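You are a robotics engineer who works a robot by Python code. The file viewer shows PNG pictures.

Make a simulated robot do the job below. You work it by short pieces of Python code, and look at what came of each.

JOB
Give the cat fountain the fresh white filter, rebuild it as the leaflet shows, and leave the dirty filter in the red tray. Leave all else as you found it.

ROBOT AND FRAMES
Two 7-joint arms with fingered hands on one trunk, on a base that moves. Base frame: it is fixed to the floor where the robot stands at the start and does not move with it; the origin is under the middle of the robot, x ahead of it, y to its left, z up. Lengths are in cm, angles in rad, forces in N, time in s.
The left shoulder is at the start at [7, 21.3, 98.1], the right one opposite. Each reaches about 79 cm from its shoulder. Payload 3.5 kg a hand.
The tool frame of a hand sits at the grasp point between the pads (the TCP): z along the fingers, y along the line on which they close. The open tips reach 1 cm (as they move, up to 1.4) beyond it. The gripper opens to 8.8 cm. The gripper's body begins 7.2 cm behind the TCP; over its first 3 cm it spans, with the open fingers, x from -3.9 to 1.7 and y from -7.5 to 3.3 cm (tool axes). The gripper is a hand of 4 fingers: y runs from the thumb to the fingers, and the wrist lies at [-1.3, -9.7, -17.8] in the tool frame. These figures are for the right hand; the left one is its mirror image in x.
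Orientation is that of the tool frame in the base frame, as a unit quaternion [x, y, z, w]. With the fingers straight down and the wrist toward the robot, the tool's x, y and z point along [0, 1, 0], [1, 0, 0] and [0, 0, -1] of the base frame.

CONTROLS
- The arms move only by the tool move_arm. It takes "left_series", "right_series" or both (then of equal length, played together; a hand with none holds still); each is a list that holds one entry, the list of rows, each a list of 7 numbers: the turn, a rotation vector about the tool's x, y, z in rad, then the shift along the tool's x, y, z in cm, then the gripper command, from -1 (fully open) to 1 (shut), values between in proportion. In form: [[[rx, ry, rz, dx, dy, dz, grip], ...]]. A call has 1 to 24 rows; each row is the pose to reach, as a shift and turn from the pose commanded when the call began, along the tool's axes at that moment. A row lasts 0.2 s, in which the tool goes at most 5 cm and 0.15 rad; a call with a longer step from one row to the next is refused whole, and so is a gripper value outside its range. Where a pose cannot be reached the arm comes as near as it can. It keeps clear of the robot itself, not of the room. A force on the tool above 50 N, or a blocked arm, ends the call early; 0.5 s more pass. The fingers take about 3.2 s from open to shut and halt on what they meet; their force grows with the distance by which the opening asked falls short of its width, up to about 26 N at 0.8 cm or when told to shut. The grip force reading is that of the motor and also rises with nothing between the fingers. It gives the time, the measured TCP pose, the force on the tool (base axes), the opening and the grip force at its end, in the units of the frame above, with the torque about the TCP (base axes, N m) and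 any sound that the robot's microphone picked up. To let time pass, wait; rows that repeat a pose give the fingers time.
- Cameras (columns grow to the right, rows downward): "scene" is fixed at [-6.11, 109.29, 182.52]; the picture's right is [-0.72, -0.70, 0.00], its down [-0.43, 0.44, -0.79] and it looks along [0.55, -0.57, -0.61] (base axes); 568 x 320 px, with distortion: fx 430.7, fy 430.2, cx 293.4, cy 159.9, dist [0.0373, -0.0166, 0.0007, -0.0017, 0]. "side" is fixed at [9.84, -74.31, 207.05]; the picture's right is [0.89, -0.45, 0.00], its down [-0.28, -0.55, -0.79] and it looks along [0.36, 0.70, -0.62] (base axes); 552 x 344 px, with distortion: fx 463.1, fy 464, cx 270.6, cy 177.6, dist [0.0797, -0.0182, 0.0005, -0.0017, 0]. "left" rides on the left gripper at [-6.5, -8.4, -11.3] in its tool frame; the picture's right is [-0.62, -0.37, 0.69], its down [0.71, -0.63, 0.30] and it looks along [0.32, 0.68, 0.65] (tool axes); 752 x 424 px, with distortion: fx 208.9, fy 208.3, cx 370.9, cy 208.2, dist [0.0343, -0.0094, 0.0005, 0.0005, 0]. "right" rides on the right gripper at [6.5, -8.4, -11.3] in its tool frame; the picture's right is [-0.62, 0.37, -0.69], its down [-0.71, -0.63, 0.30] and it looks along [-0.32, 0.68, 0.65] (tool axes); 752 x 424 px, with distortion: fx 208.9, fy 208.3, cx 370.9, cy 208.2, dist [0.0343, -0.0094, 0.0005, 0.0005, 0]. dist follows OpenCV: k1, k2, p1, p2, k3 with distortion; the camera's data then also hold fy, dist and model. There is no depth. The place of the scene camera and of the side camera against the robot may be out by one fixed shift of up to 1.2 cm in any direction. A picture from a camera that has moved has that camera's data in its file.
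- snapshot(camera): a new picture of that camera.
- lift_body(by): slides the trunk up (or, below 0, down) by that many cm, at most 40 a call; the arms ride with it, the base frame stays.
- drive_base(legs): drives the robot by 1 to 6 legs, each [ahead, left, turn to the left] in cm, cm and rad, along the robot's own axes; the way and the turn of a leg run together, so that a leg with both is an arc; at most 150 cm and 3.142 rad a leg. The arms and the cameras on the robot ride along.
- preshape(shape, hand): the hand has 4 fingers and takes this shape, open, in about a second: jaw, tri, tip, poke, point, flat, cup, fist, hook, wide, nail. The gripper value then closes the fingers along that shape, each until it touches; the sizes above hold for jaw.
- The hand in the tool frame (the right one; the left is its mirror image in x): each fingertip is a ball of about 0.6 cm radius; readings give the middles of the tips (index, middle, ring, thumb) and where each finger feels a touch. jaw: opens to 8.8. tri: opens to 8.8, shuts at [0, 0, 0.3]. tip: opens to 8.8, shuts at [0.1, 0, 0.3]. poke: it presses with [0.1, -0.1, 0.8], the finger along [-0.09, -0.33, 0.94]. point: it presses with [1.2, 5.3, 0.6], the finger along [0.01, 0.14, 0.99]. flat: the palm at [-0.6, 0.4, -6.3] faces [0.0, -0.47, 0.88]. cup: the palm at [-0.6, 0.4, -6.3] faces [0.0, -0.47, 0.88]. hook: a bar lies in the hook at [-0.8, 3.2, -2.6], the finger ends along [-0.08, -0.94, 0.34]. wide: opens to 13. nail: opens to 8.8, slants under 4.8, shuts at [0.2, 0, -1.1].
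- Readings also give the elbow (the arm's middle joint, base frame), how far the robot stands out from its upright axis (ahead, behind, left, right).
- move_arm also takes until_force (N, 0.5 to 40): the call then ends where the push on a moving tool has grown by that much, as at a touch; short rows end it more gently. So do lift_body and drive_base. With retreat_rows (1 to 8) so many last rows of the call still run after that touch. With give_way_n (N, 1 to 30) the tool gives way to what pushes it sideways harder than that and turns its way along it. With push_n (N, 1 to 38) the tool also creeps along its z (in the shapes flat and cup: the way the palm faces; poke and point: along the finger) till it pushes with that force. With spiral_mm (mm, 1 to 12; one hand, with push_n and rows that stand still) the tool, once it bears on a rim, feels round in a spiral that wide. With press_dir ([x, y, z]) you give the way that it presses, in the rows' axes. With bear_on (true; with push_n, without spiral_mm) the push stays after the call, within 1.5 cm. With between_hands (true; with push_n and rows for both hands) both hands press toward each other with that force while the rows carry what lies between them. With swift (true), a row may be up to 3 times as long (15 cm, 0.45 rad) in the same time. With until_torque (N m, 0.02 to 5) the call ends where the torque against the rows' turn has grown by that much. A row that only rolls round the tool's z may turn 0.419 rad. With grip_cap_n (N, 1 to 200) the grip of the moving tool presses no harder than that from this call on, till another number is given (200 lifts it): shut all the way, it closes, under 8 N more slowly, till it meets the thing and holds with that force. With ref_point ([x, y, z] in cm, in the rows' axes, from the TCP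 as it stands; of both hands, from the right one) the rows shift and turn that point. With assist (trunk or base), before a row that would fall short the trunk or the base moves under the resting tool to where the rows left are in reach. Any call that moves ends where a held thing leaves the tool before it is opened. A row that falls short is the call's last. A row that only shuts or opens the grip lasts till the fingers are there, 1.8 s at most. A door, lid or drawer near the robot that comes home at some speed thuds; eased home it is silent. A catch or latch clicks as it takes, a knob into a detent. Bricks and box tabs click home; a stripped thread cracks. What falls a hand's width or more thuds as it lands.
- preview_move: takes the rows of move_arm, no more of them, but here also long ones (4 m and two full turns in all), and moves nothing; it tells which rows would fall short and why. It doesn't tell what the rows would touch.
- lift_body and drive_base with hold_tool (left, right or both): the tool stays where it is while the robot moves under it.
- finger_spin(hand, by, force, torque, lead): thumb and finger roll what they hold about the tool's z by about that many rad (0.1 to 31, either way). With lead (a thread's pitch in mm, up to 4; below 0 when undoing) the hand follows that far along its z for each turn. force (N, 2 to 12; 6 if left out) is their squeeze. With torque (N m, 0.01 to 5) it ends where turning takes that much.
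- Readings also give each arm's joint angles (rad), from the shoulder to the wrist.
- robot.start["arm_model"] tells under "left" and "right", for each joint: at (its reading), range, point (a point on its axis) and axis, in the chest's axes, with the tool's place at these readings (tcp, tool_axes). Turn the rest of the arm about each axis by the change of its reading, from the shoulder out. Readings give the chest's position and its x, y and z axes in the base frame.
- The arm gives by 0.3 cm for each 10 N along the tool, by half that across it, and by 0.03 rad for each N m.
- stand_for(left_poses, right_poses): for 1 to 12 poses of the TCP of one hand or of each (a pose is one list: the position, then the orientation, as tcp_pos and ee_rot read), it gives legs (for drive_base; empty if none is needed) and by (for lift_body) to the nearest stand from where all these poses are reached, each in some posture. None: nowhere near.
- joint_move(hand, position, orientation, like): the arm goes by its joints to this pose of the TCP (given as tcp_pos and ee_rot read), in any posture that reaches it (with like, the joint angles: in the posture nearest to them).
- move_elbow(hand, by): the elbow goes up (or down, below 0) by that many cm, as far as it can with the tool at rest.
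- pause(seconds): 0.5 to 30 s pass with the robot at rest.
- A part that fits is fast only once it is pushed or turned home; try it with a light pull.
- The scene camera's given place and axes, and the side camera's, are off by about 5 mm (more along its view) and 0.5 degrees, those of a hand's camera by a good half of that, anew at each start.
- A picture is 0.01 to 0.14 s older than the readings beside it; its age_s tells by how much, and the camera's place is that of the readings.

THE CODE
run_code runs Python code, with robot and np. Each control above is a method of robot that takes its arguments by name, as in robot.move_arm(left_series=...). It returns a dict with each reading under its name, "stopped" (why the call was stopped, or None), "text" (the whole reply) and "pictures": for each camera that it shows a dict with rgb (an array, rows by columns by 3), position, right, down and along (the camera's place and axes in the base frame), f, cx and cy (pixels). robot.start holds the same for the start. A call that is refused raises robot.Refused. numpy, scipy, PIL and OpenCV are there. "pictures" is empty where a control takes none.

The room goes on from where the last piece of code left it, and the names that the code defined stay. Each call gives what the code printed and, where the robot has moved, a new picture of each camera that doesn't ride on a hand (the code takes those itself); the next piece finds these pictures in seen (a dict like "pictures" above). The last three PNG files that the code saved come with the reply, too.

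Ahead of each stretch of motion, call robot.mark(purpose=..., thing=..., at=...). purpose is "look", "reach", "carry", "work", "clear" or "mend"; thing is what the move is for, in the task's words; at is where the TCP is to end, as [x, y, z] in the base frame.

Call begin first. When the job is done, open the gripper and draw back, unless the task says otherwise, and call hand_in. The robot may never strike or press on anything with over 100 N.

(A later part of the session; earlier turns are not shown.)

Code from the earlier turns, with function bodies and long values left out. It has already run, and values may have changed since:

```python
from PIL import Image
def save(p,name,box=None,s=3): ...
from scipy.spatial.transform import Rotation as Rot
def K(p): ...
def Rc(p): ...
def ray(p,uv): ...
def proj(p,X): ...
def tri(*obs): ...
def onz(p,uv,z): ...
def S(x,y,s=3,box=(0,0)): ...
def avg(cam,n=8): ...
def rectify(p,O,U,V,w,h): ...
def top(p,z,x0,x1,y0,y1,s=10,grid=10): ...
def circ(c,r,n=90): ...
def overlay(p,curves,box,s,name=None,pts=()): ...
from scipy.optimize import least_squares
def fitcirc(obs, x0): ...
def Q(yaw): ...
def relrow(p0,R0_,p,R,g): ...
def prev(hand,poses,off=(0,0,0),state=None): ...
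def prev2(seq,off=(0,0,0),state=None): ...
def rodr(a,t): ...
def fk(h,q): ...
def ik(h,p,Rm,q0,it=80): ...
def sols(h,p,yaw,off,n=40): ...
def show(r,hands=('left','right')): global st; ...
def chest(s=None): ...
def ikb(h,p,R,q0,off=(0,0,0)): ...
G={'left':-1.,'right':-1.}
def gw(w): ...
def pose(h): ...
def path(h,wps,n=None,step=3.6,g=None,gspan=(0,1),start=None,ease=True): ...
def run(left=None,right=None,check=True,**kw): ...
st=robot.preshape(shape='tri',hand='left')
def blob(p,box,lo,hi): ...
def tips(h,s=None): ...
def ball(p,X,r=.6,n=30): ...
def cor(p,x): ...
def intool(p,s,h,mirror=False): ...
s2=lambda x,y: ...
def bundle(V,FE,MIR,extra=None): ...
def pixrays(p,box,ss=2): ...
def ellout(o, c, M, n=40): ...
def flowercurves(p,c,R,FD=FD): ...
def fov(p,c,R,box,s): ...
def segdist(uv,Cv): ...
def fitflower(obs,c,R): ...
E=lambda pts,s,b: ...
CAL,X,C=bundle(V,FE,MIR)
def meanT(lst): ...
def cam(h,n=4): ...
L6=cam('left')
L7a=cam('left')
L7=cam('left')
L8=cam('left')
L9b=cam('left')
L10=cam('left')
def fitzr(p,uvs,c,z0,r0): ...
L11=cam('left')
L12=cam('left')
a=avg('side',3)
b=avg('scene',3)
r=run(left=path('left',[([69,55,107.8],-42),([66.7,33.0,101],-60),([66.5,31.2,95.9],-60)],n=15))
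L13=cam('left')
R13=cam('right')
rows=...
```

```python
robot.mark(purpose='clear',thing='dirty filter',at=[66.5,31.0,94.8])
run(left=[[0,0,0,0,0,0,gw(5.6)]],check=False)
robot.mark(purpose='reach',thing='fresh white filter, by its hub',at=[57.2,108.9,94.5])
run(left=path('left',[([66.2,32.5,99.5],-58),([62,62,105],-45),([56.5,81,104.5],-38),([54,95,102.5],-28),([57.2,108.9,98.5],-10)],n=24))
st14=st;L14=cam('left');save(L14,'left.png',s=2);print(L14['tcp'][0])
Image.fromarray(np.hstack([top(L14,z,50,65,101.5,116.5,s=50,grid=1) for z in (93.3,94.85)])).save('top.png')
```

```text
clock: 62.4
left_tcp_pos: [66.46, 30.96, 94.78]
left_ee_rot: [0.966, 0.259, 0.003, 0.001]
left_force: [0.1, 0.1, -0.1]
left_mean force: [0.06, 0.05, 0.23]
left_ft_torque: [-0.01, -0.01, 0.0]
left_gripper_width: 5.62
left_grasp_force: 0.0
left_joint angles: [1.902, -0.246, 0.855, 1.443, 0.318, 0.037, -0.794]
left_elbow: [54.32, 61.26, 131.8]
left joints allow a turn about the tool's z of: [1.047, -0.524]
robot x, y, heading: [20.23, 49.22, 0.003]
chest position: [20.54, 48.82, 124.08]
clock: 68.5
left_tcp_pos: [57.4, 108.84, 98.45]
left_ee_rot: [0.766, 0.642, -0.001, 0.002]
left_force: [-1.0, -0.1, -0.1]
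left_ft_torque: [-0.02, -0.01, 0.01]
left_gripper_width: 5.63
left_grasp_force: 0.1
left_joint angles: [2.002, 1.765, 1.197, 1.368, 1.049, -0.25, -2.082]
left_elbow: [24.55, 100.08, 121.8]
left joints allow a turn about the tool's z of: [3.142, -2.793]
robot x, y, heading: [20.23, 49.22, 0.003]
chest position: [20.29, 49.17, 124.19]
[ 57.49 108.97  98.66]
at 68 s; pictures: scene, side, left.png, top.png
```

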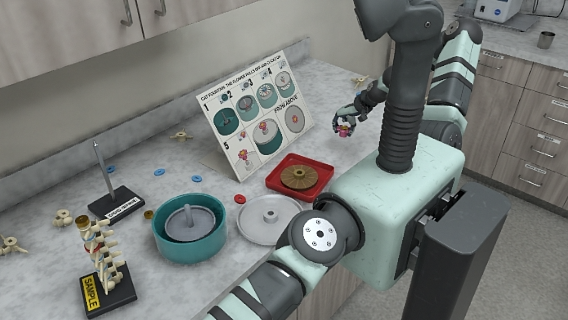

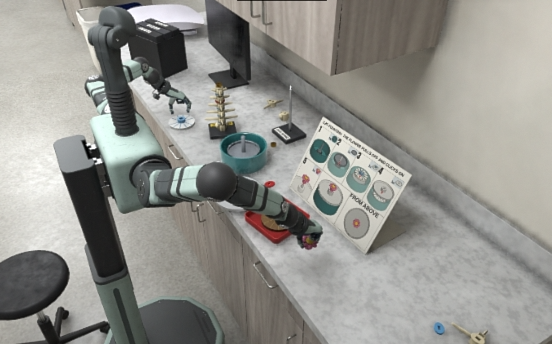

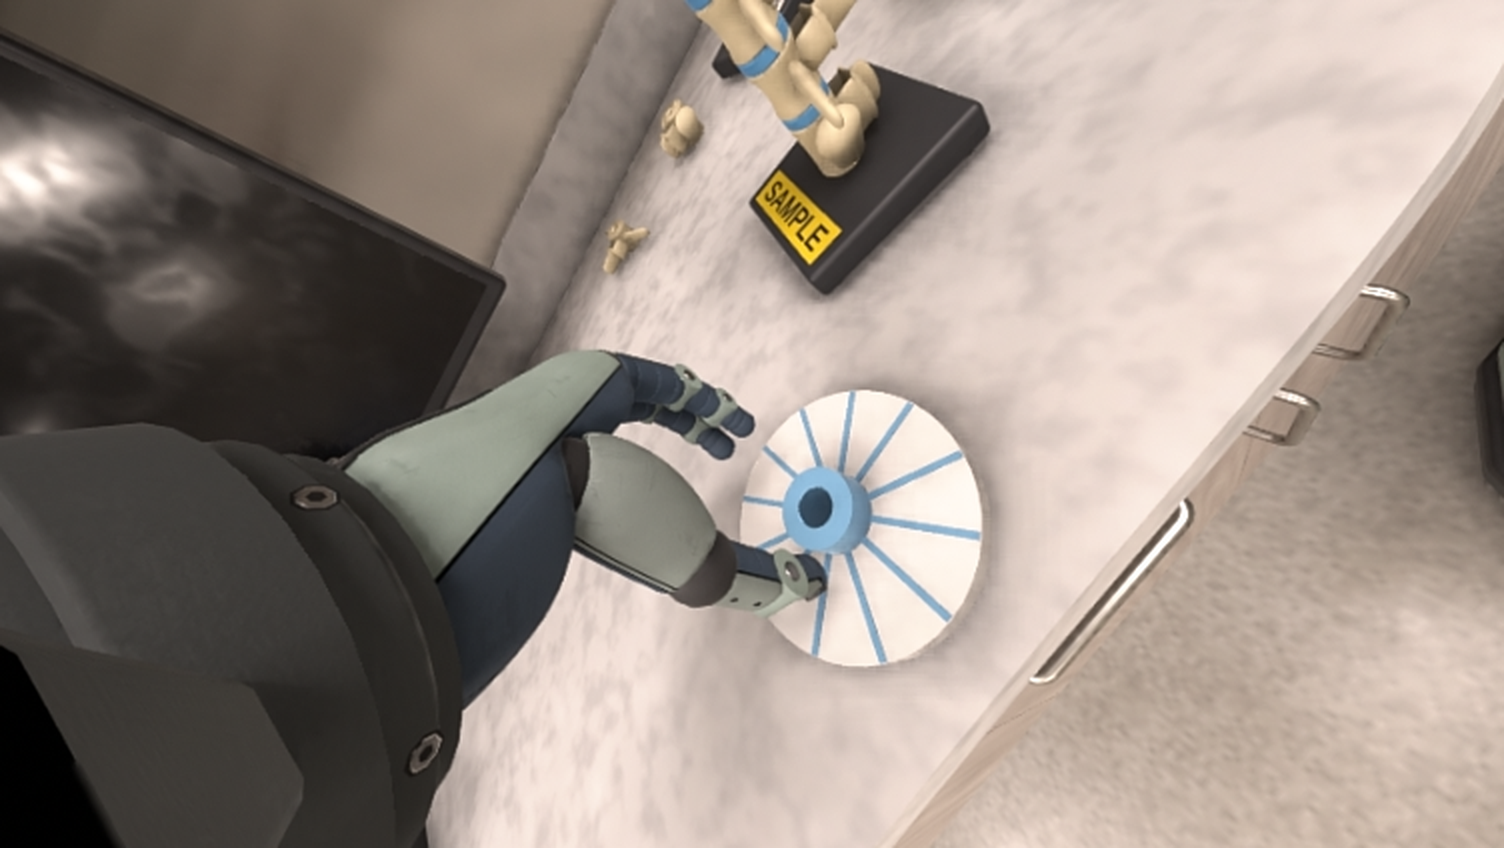

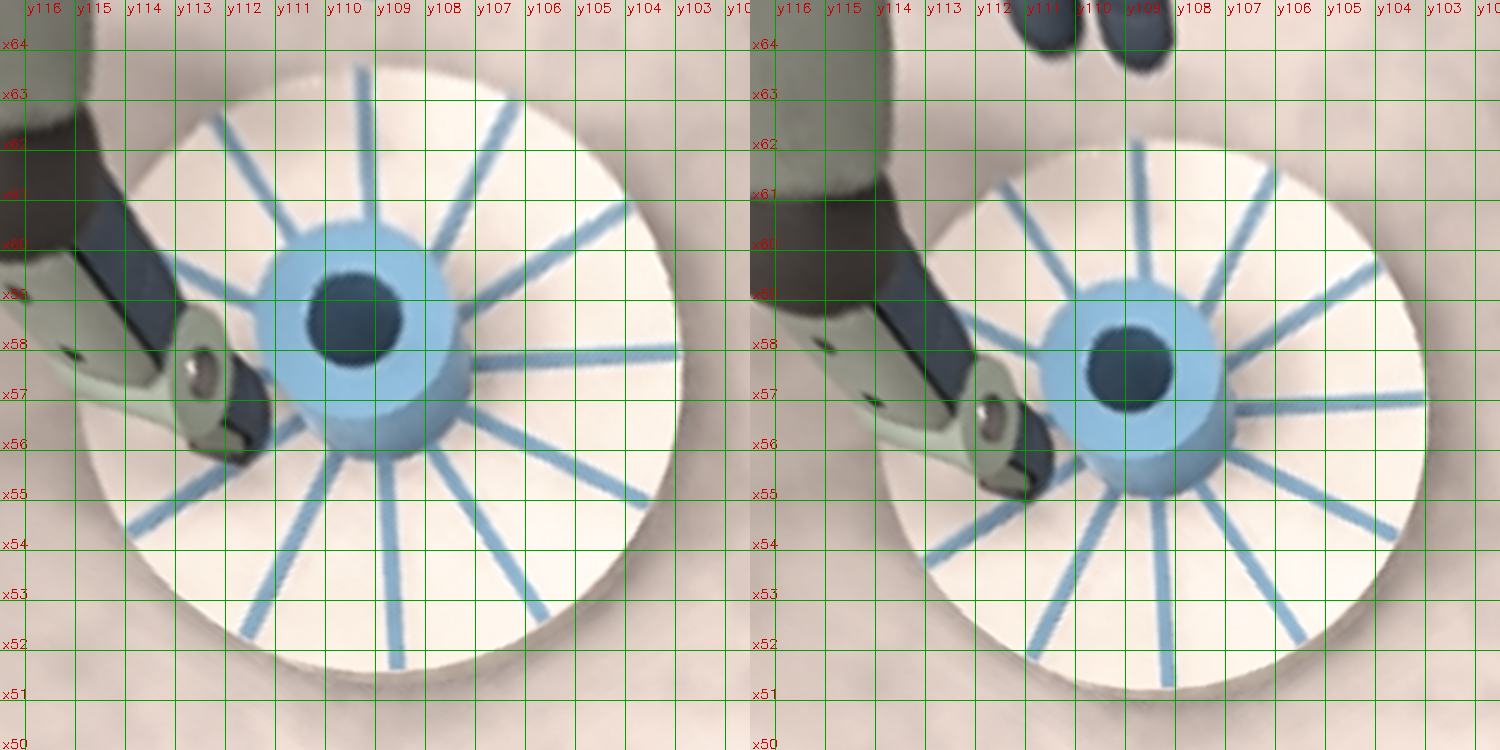

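```python
robot.mark(purpose='reach',thing='fresh white filter, by its hub',at=[57.5,108.9,94.6])
r=run(left=path('left',[([57.5,108.88,94.62],-10)],n=5,g=gw(5.0),start=L14['tcp']),until_force=6)
if not r['stopped']:
    run(left=[[0,0,0,0,0,0,1]],check=False,grip_cap_n=14)
print(st['left_fingertips'])
st15=st;L15=cam('left');print(L15['tcp'][0])
Image.fromarray(np.hstack([overlay(p,[],(330,170,490,350),5) for p in (L12,L15)])).save('a.png')
rows=path('left',[([56.3,107.5,98.5],-13),([53.3,96,105],-28),([57,83,108],-35),([70.75,69.1,108.0],-30)],n=17)
print(robot.preview_move(left_series=[rows])['text'])
p0,R0_=pose('left');W=p0+R0_.apply(np.array(rows)[:,3:6]);print(np.c_[W,np.linalg.norm(W[:,:2]-X['rib2'][:2],axis=1),np.linalg.norm(W[:,:2]-[69.5,89],axis=1)])
```

```text
clock: 70.5
left_tcp_pos: [57.33, 108.84, 94.36]
left_ee_rot: [0.766, 0.643, -0.001, 0.002]
left_force: [-0.2, 0.6, -0.5]
left_ft_torque: [0.01, -0.01, 0.01]
left_gripper_width: 5.03
left_grasp_force: 0.1
left_joint angles: [1.97, 1.756, 1.042, 1.363, 0.86, -0.288, -2.053]
left_elbow: [24.86, 99.85, 121.71]
left joints allow a turn about the tool's z of: [1.571, -2.793]
robot x, y, heading: [20.23, 49.22, 0.003]
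chest position: [20.3, 49.18, 124.19]
clock: 72.2
left_tcp_pos: [57.36, 108.84, 94.36]
left_ee_rot: [0.766, 0.643, -0.001, 0.002]
left_force: [0.0, 0.5, -0.8]
left_mean force: [-0.15, -0.16, -0.06]
left_ft_torque: [0.01, 0.0, 0.02]
left_gripper_width: 2.77
left_grasp_force: 11.0
left_touch: [[-0.59, 1.64, 0.38], [0.58, 1.62, 0.3], -, [-0.03, -1.8, 0.21]]
left_joint angles: [1.972, 1.754, 1.04, 1.363, 0.859, -0.288, -2.053]
left_elbow: [24.86, 99.85, 121.71]
left joints allow a turn about the tool's z of: [1.571, -2.793]
robot x, y, heading: [20.23, 49.22, 0.003]
chest position: [20.29, 49.18, 124.19]
[[-0.8, 2.02, 0.35], [0.77, 1.92, 0.26], [2.05, -0.64, -4.98], [0.0, -2.2, 0.23]]
[ 57.48 108.88  94.46]
every row is in reach
left fingertips at the last pose, as now bent (base frame): [[72.1, 67.6, 107.4], [72.8, 68.8, 107.6], [71.3, 71.2, 112.9], [68.9, 70.2, 107.7]]
[[ 57.04 108.56  95.76  16.09  23.19]
 [ 56.4  107.67  98.21  15.69  22.81]
 [ 55.52 105.8  100.35  14.75  21.86]
 [ 54.53 102.97 102.17  13.53  20.47]
 [ 53.7   99.66 103.67  12.57  19.06]
 [ 53.31  96.39 104.87  12.07  17.8 ]
 [ 53.55  93.26 105.9   11.81  16.51]
 [ 54.32  89.95 106.87  11.94  15.21]
 [ 55.44  86.67 107.62  12.7   14.25]
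 [ 56.72  83.62 107.99  14.01  13.87]
 [ 58.13  80.88 108.    15.57  13.97]
 [ 59.97  78.25 108.    17.31  14.37]
 [ 62.19  75.74 108.    19.23  15.15]
 [ 64.75  73.36 108.    21.37  16.34]
 [ 67.62  71.15 108.    23.7   17.95]
 [ 69.79  69.69 108.    25.44  19.31]
 [ 70.75  69.1  108.    26.21  19.94]]
at 72 s; pictures: scene, side, a.png
```

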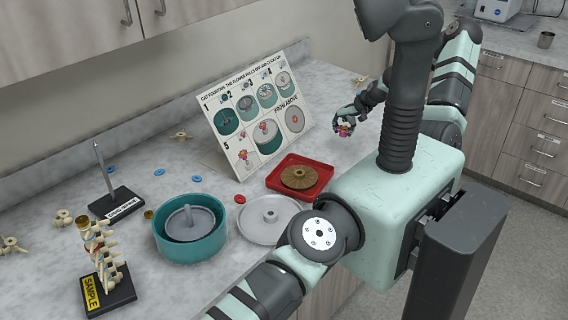

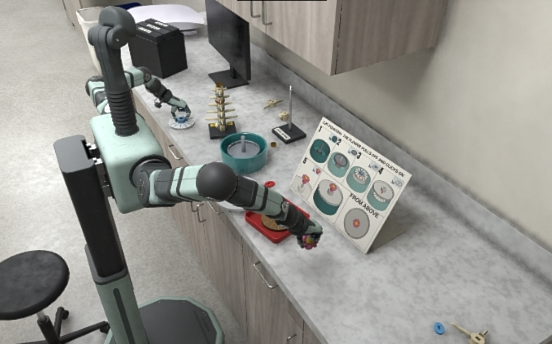

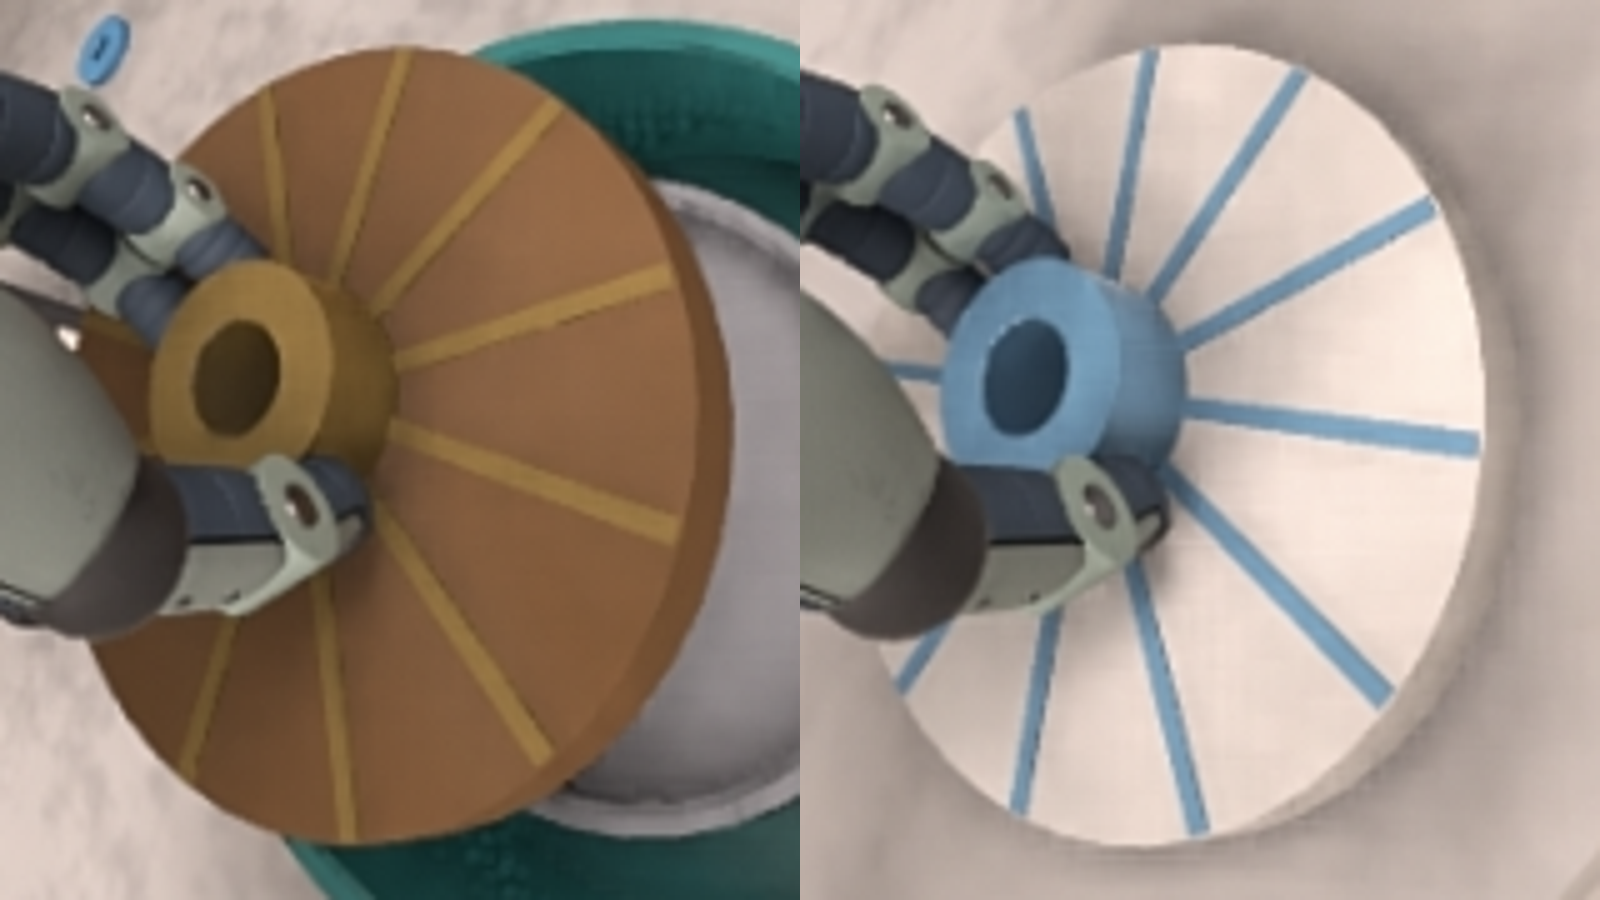

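```python
robot.mark(purpose='carry',thing='fresh white filter: onto the pipe, into its holder',at=[70.75,69.1,99.3])
run(left=path('left',[([56.3,107.5,98.5],-13),([53.3,96,105],-28),([57,83,108],-35),([70.75,69.1,107.7],-30)],n=17))
st16=st;L16=cam('left');print(L16['tcp'][0])
Image.fromarray(np.hstack([overlay(p,[],(320,150,590,410),3) for p in (L12,L16)])).save('a.png')
```

```text
clock: 76.8
left_tcp_pos: [70.75, 69.08, 107.52]
left_ee_rot: [0.865, 0.502, 0.0, -0.001]
left_force: [-0.5, -0.2, -0.1]
left_ft_torque: [-0.01, -0.04, 0.03]
left_gripper_width: 2.76
left_grasp_force: 14.4
left_touch: [[-0.5, 1.59, 0.26], [0.48, 1.62, 0.23], -, [0.0, -1.8, 0.21]]
left_joint angles: [1.838, 1.014, 1.503, 1.972, 1.079, 0.094, -1.121]
left_elbow: [44.72, 93.92, 128.82]
left joints allow a turn about the tool's z of: [3.316, -2.618]
robot x, y, heading: [20.23, 49.22, 0.003]
chest position: [20.45, 49.04, 124.19]
[ 70.87  69.22 107.53]
at 77 s; pictures: scene, side, a.png
```

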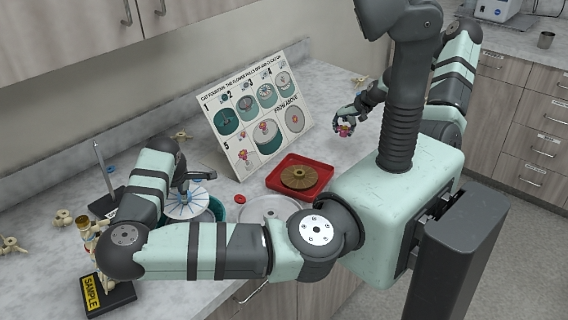

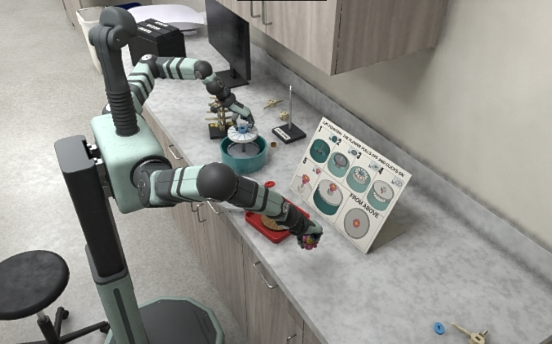

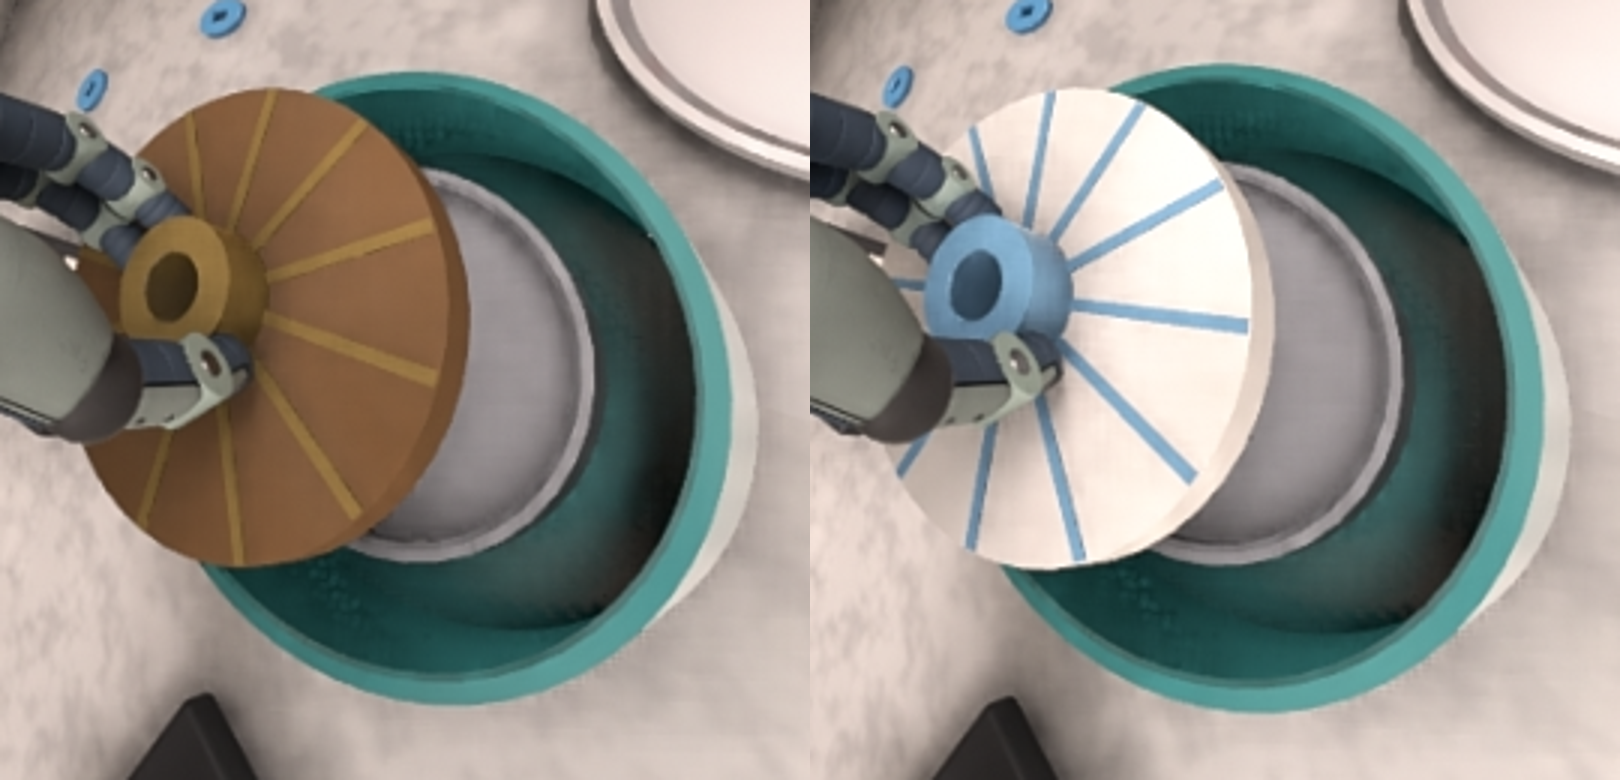

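```python
from scipy.ndimage import map_coordinates
def circ3(c,tilt,r,angs):
    a=np.radians(angs);return np.array(c)+Rot.from_rotvec([tilt[0],tilt[1],0]).apply(np.c_[r*np.cos(a),r*np.sin(a),0*a])
def edgefit(p,c,r,angs,tilt=(0,0),freetilt=False,w=(3,2,1.5),chan=None,freer=False):
    im=p['rgb'].astype(float);c=np.array(c,float);tilt=np.array(tilt,float);angs=np.array(angs,float)
    for wi in w:
        uv=proj(p,circ3(c,tilt,r,angs));t=proj(p,circ3(c,tilt,r,angs+.5))-uv;t/=np.linalg.norm(t,axis=1)[:,None];n=np.c_[t[:,1],-t[:,0]]
        s=np.arange(-wi,wi+.01,.1)
        def samp(o):
            q=uv[:,None]+n[:,None]*(s+o)[None,:,None]
            return np.stack([map_coordinates(im[...,k],[q[...,1],q[...,0]],order=3,mode='nearest') for k in range(3)],-1)
        D=samp(.7)-samp(-.7);g=np.linalg.norm(D,axis=-1) if chan is None else np.abs(D@np.array(chan))
        i=g.argmax(1);ok=(i>0)&(i<len(s)-1)&(g.max(1)>4)&(uv[:,1]<420)&(uv[:,1]>3)
        pts=(uv+n*s[i][:,None])[ok]
        def f(x):
            tl=x[3:5] if freetilt else tilt
            return ((proj(p,circ3(x[:3],tl,r,angs[ok]))-pts)*n[ok]).sum(1)
        res=least_squares(f,np.r_[c,tilt] if freetilt else c,loss='soft_l1',f_scale=.2);c=res.x[:3]
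        if freetilt:tilt=res.x[3:5]
    return c,np.degrees(tilt),round(float(np.median(np.abs(res.fun))),2),int(ok.sum())
GR=(-1,.5,.5)
for nm,p in (('L10',L10),('L11',L11),('L12',L12),('L16',L16)):
    print(nm,'tcp',p['tcp'][0],'bowl',edgefit(p,[70.79,69.0,100.08],9.48,np.arange(95,275,3),chan=GR),'holder',edgefit(p,[70.79,69.0,98.4],6.7,np.arange(115,255,3)))
    if nm!='L10':print('    filter',edgefit(p,p['tcp'][0]+[-.1,0,-1.2 if nm!='L16' else -1.1],6.0,np.arange(70,320,3),freetilt=True))
```

```text
L10 tcp [ 70.69  69.04 106.96] bowl (array([ 70.79,  69.03, 100.17]), array([0., 0.]), 0.09, 60) holder (array([70.97, 69.05, 97.88]), array([0., 0.]), 0.1, 47)
L11 tcp [70.91 69.08 99.6 ] bowl (array([ 70.85,  69.08, 100.19]), array([0., 0.]), 0.09, 49) holder (array([71.05, 69.09, 97.98]), array([0., 0.]), 0.1, 47)
    filter (array([70.89, 69.  , 98.61]), array([-0.03, -3.16]), 0.2, 70)
L12 tcp [ 70.74  69.17 108.24] bowl (array([ 70.71,  69.1 , 100.18]), array([0., 0.]), 0.08, 60) holder (array([70.89, 69.11, 97.85]), array([0., 0.]), 0.1, 47)
    filter (array([ 70.72,  69.11, 106.93]), array([ 0.21, -0.15]), 0.11, 81)
L16 tcp [ 70.87  69.22 107.53] bowl (array([ 70.76,  69.12, 100.05]), array([0., 0.]), 0.1, 60) holder (array([70.94, 69.14, 97.72]), array([0., 0.]), 0.1, 47)
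    filter (array([ 70.88,  69.19, 106.41]), array([1.14, 0.09]), 0.1, 80)
at 77 s; pictures: none, as the robot has not moved
```

```python
def wrow(h,d,rv=(0,0,0),g=None):
    R=pose(h)[1];return [float(x) for x in list(R.inv().apply(np.array(rv,float)))+list(R.inv().apply(np.array(d,float)))+[G[h] if g is None else g]]
robot.mark(purpose='carry',thing='fresh white filter: down the pipe into its holder',at=[70.7,69.1,99.3])
rv=np.radians([-1,0,0])
rows=[wrow('left',[-.12,-.05,-d],rv) for d in (0.4,0.8,1.2,1.6,2.1,2.6,3.1,3.6,4.1,4.6,5.1,5.6,6.1,6.6,7.1,7.55,7.9,8.15,8.4,8.65,8.9)]
run(left=rows,until_force=6)
st17=st;L17=cam('left');print(L17['tcp'][0])
Image.fromarray(np.hstack([overlay(p,[],(320,150,590,410),3) for p in (L11,L17)])).save('a.png')
```

```text
clock: 81.7
left_tcp_pos: [70.82, 69.09, 99.17]
left_ee_rot: [0.865, 0.502, -0.003, 0.005]
left_force: [-0.1, 0.0, 2.0]
left_ft_torque: [0.01, 0.01, 0.01]
left_gripper_width: 2.77
left_grasp_force: 14.5
left_touch: [[-0.49, 1.59, 0.29], [0.55, 1.55, 0.28], -, [0.02, -1.84, 0.24]]
left_joint angles: [1.663, 1.031, 1.393, 1.962, 0.848, 0.229, -1.236]
left_elbow: [44.49, 94.59, 125.49]
left joints allow a turn about the tool's z of: [3.316, -4.363]
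robot x, y, heading: [20.23, 49.22, 0.003]
chest position: [20.42, 49.0, 124.19]
stopped in row 21 (left hand): the force on the tool changed by as much as was asked; the commanded pose now lies on the row's line, as far along as the tool got
[70.87 69.18 99.4 ]
at 82 s; pictures: scene, side, a.png
```

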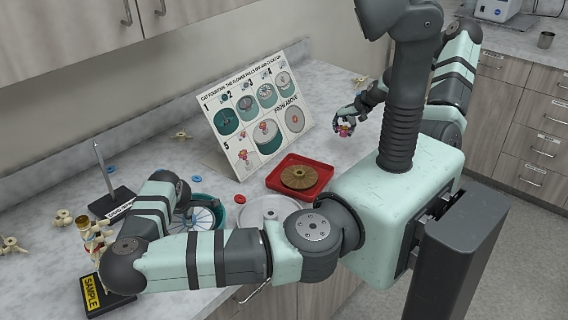

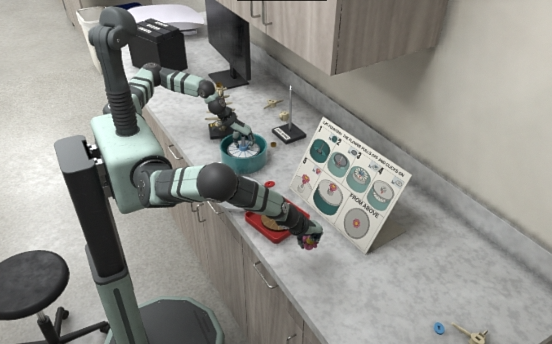

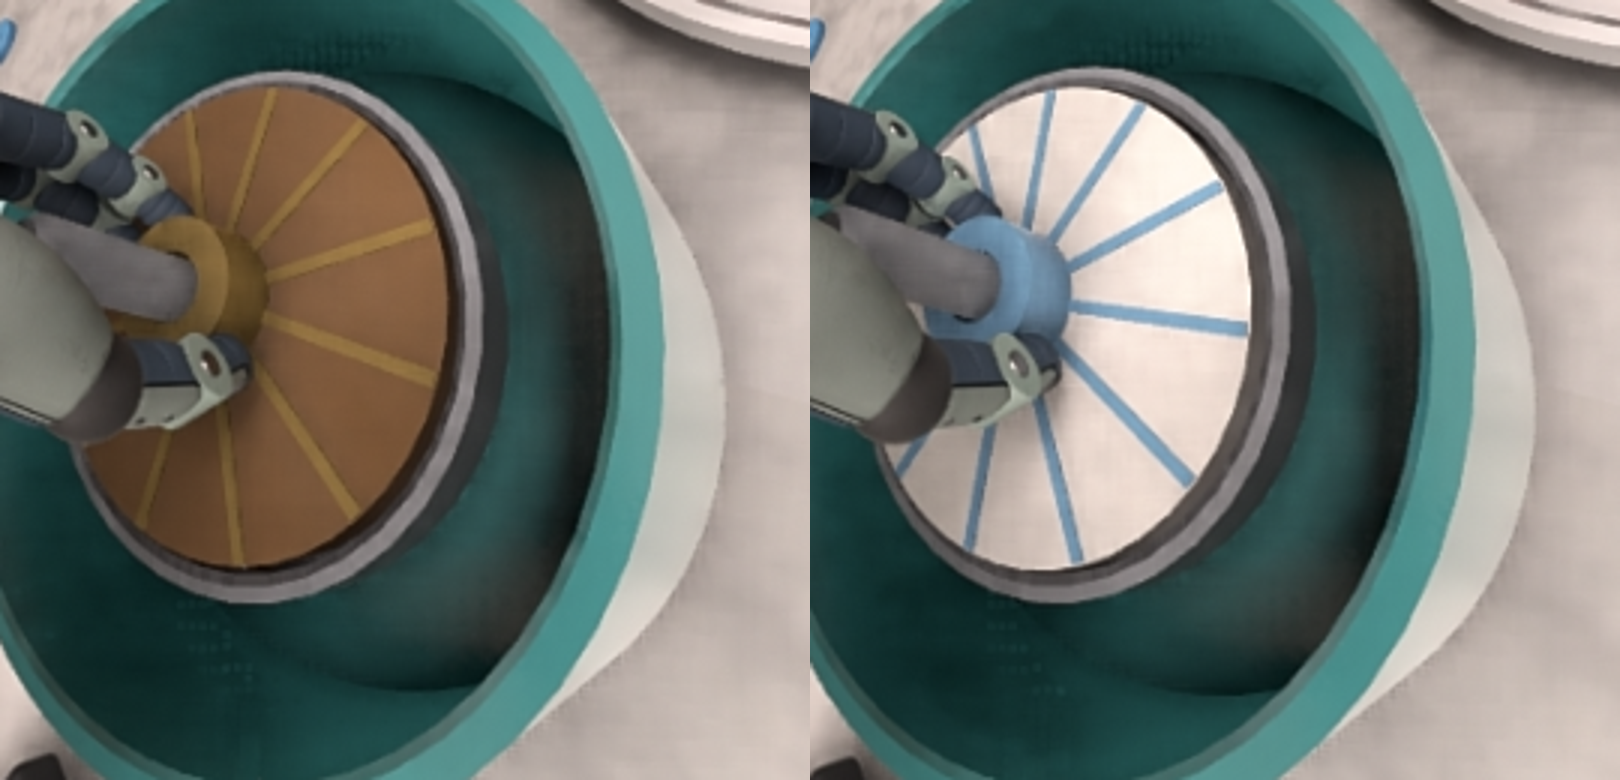

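```python
robot.mark(purpose='clear',thing='fresh white filter',at=[70.8,69.1,106])
run(left=[[0,0,0,0,0,-0.05,gw(5.7)]],check=False)
robot.mark(purpose='reach',thing='lid, by its hub',at=[59.75,49.95,94.6])
run(left=path('left',[([70.8,69.1,103],-30),([70.5,68.5,106.3],-30),([65.5,60,106.3],-33),([60.1,50.6,101],-35),([59.75,49.95,98],-35)],n=12))
st18=st;L18=cam('left');print(L18['tcp'][0]);save(L18,'left.png',s=2)
AL=np.arange(110,265,3)
for nm,p,z in (('L6',L6,[70.7,69.15,101.3]),('L7a',L7a,[70.7,69.15,101.3]),('L7',L7,[70.7,69.15,101.3]),('L8',L8,[70.45,69.05,107.8]),('L9b',L9b,[59.8,49.95,94]),('L18',L18,[59.8,49.95,94])):
    print(nm,p['tcp'][0],edgefit(p,z,9.25,AL,w=(4,3,2,1.5)),edgefit(p,np.array(z)-[0,0,.9],9.25,AL,w=(4,3,2,1.5)))
```

```text
clock: 83.3
left_tcp_pos: [70.7, 69.15, 99.26]
left_ee_rot: [0.865, 0.502, -0.003, 0.005]
left_force: [0.0, 0.0, -0.6]
left_ft_torque: [0.01, 0.01, 0.04]
left_gripper_width: 5.72
left_grasp_force: 0.1
left_joint angles: [1.665, 1.035, 1.393, 1.967, 0.85, 0.23, -1.234]
left_elbow: [44.4, 94.37, 125.61]
left joints allow a turn about the tool's z of: [3.316, -4.363]
robot x, y, heading: [20.23, 49.22, 0.003]
chest position: [20.45, 49.02, 124.19]
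clock: 86.1
left_tcp_pos: [59.51, 49.85, 98.05]
left_ee_rot: [0.888, 0.459, 0.003, 0.001]
left_force: [-0.4, 0.3, -0.2]
left_ft_torque: [-0.02, -0.01, 0.01]
left_gripper_width: 5.7
left_grasp_force: 0.1
left_joint angles: [1.702, 0.433, 1.354, 2.255, 1.094, 0.609, -0.473]
left_elbow: [54.67, 80.34, 126.91]
left joints allow a turn about the tool's z of: [2.793, -1.396]
robot x, y, heading: [20.23, 49.23, 0.003]
chest position: [20.44, 48.94, 124.04]
[59.55 49.83 98.06]
L6 [ 70.53  69.35 107.22] (array([ 70.65,  69.15, 101.26]), array([0., 0.]), 0.09, 52) (array([ 70.65,  69.15, 101.26]), array([0., 0.]), 0.1, 52)
L7a [ 70.56  69.16 102.06] (array([ 70.69,  69.11, 101.26]), array([0., 0.]), 0.1, 52) (array([ 70.69,  69.11, 101.26]), array([0., 0.]), 0.11, 52)
L7 [ 70.61  69.16 102.06] (array([ 70.66,  69.11, 101.25]), array([0., 0.]), 0.09, 52) (array([ 70.66,  69.11, 101.25]), array([0., 0.]), 0.1, 52)
L8 [ 70.37  69.01 108.59] (array([ 70.43,  68.91, 107.79]), array([0., 0.]), 0.11, 52) (array([ 70.43,  68.91, 107.79]), array([0., 0.]), 0.1, 52)
L9b [59.81 50.02 94.58] (array([59.9 , 49.97, 93.89]), array([0., 0.]), 0.1, 52) (array([59.9 , 49.97, 93.89]), array([0., 0.]), 0.1, 52)
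L18 [59.55 49.83 98.06] (array([59.72, 49.83, 93.92]), array([0., 0.]), 0.1, 52) (array([59.72, 49.83, 93.92]), array([0., 0.]), 0.1, 52)
at 86 s; pictures: scene, side, left.png
```

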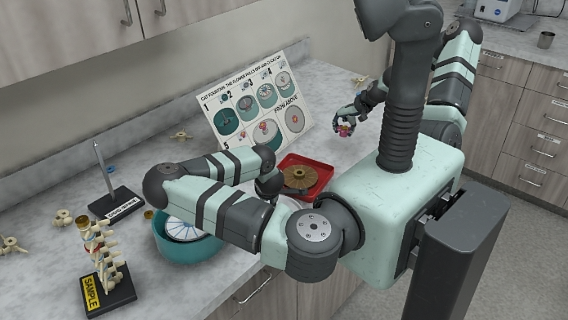

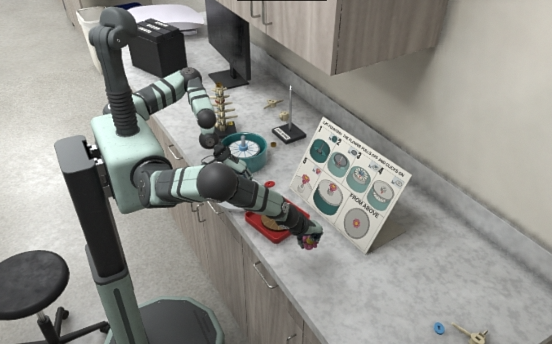

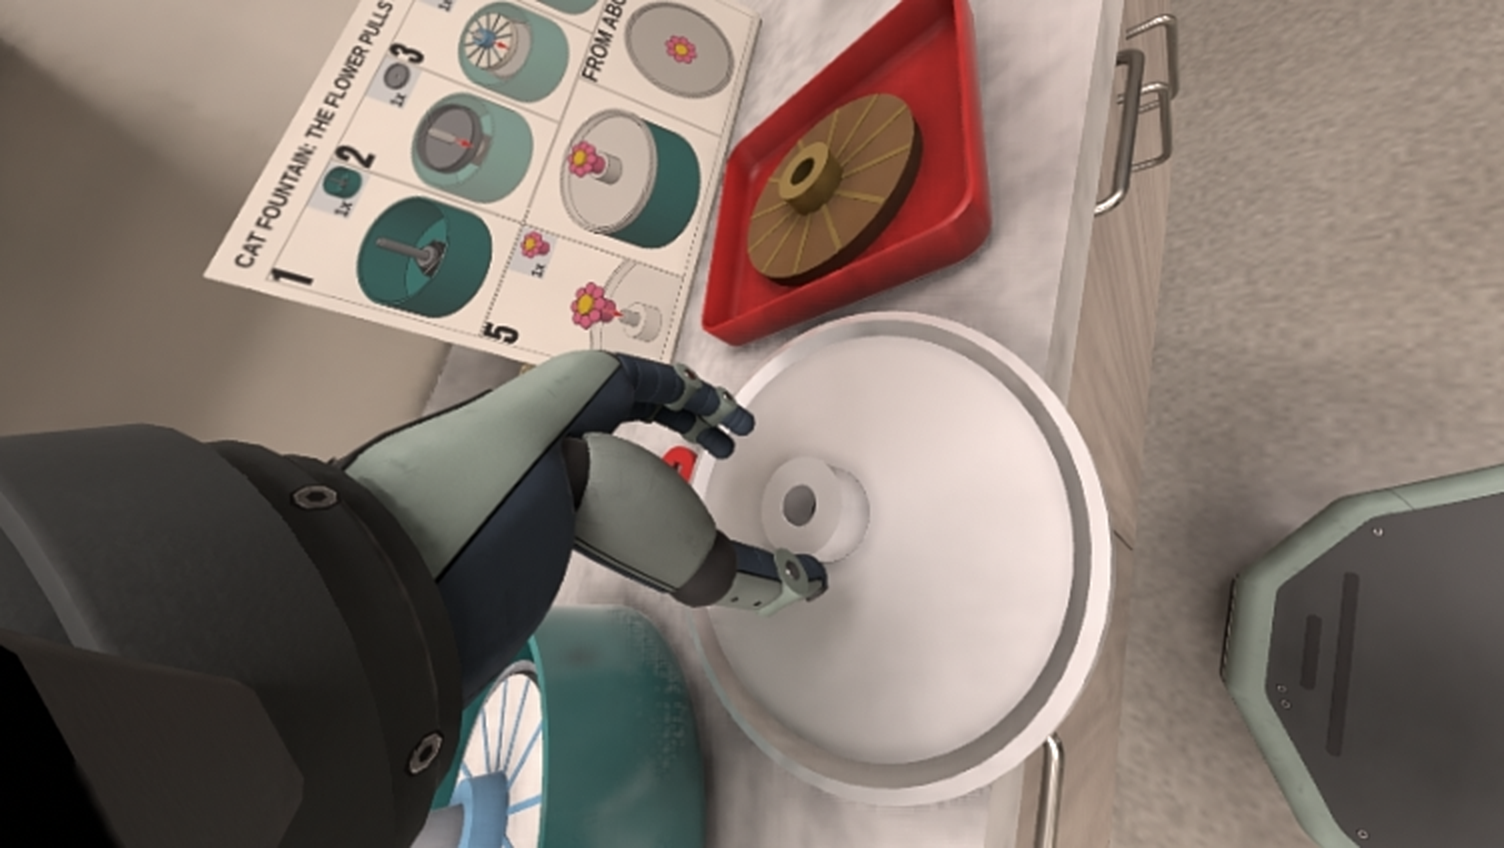

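```python
robot.mark(purpose='reach',thing='lid, by its hub',at=[59.67,49.88,94.7])
r=run(left=path('left',[([59.67,49.88,94.68],-35)],n=4,start=L18['tcp']),until_force=6)
assert not r['stopped']
run(left=[[0,0,0,0,0,0,1]],check=False,grip_cap_n=18)
L19=cam('left');print(L19['tcp'][0],edgefit(L19,[59.75,49.85,93.9],9.25,AL))
assert 2.9<st['left_gripper_width']<3.5 and st['left_grasp_force']>10
robot.mark(purpose='carry',thing='lid: back onto the fountain',at=[70.68,69.15,102])
run(left=path('left',[([59.7,49.9,102.5],-35),([62.3,54.3,107.3],-34),([70.68,69.15,107.8],-30)],n=12))
st20=st;L20=cam('left');print(L20['tcp'][0],edgefit(L20,L20['tcp'][0]-[0,0,.8],9.25,AL))
Image.fromarray(np.vstack([L8['rgb'],L20['rgb']])).resize((1128,1272)).save('b.png')
Image.fromarray(np.hstack([overlay(p,[],(330,185,440,305),7) for p in (L8,L20)])).save('a.png')
```

```text
clock: 87.9
left_tcp_pos: [59.75, 50.01, 94.56]
left_ee_rot: [0.886, 0.463, 0.001, 0.0]
left_force: [0.3, 0.5, -0.8]
left_ft_torque: [0.01, 0.02, 0.02]
left_gripper_width: 5.7
left_grasp_force: 0.1
left_joint angles: [1.606, 0.442, 1.309, 2.206, 1.016, 0.695, -0.576]
left_elbow: [54.69, 80.68, 124.41]
left joints allow a turn about the tool's z of: [2.793, -1.396]
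robot x, y, heading: [20.23, 49.22, 0.003]
chest position: [20.54, 48.96, 123.97]
clock: 89.6
left_tcp_pos: [59.71, 50.01, 94.56]
left_ee_rot: [0.886, 0.463, 0.001, 0.0]
left_force: [0.1, -0.4, 1.3]
left_mean force: [0.23, -0.13, 0.06]
left_ft_torque: [0.01, 0.01, -0.01]
left_gripper_width: 3.17
left_grasp_force: 18.0
left_touch: [[-0.69, 1.87, 0.36], [0.75, 1.91, 0.23], -, [0.03, -2.06, 0.21]]
left_joint angles: [1.606, 0.443, 1.309, 2.206, 1.016, 0.695, -0.578]
left_elbow: [54.69, 80.68, 124.41]
left joints allow a turn about the tool's z of: [2.793, -1.396]
robot x, y, heading: [20.23, 49.22, 0.003]
chest position: [20.53, 48.96, 123.97]
[59.82 50.01 94.67] (array([59.82, 49.95, 94.01]), array([0., 0.]), 0.1, 52)
clock: 92.5
left_tcp_pos: [70.87, 69.3, 107.7]
left_ee_rot: [0.865, 0.502, -0.001, -0.003]
left_force: [-0.1, 0.3, -2.2]
left_ft_torque: [-0.02, 0.0, -0.01]
left_gripper_width: 2.9
left_grasp_force: 18.0
left_touch: [[-0.65, 1.84, 0.29], [0.59, 1.8, 0.4], -, [-0.15, -2.15, 0.31]]
left_joint angles: [1.874, 1.011, 1.466, 1.969, 1.07, 0.073, -1.115]
left_elbow: [44.28, 93.99, 129.14]
left joints allow a turn about the tool's z of: [3.316, -2.618]
robot x, y, heading: [20.23, 49.22, 0.003]
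chest position: [20.57, 49.14, 124.04]
[ 70.86  69.27 107.82] (array([ 70.81,  69.21, 107.17]), array([0., 0.]), 0.39, 52)
at 93 s; pictures: scene, side, b.png, a.png
```

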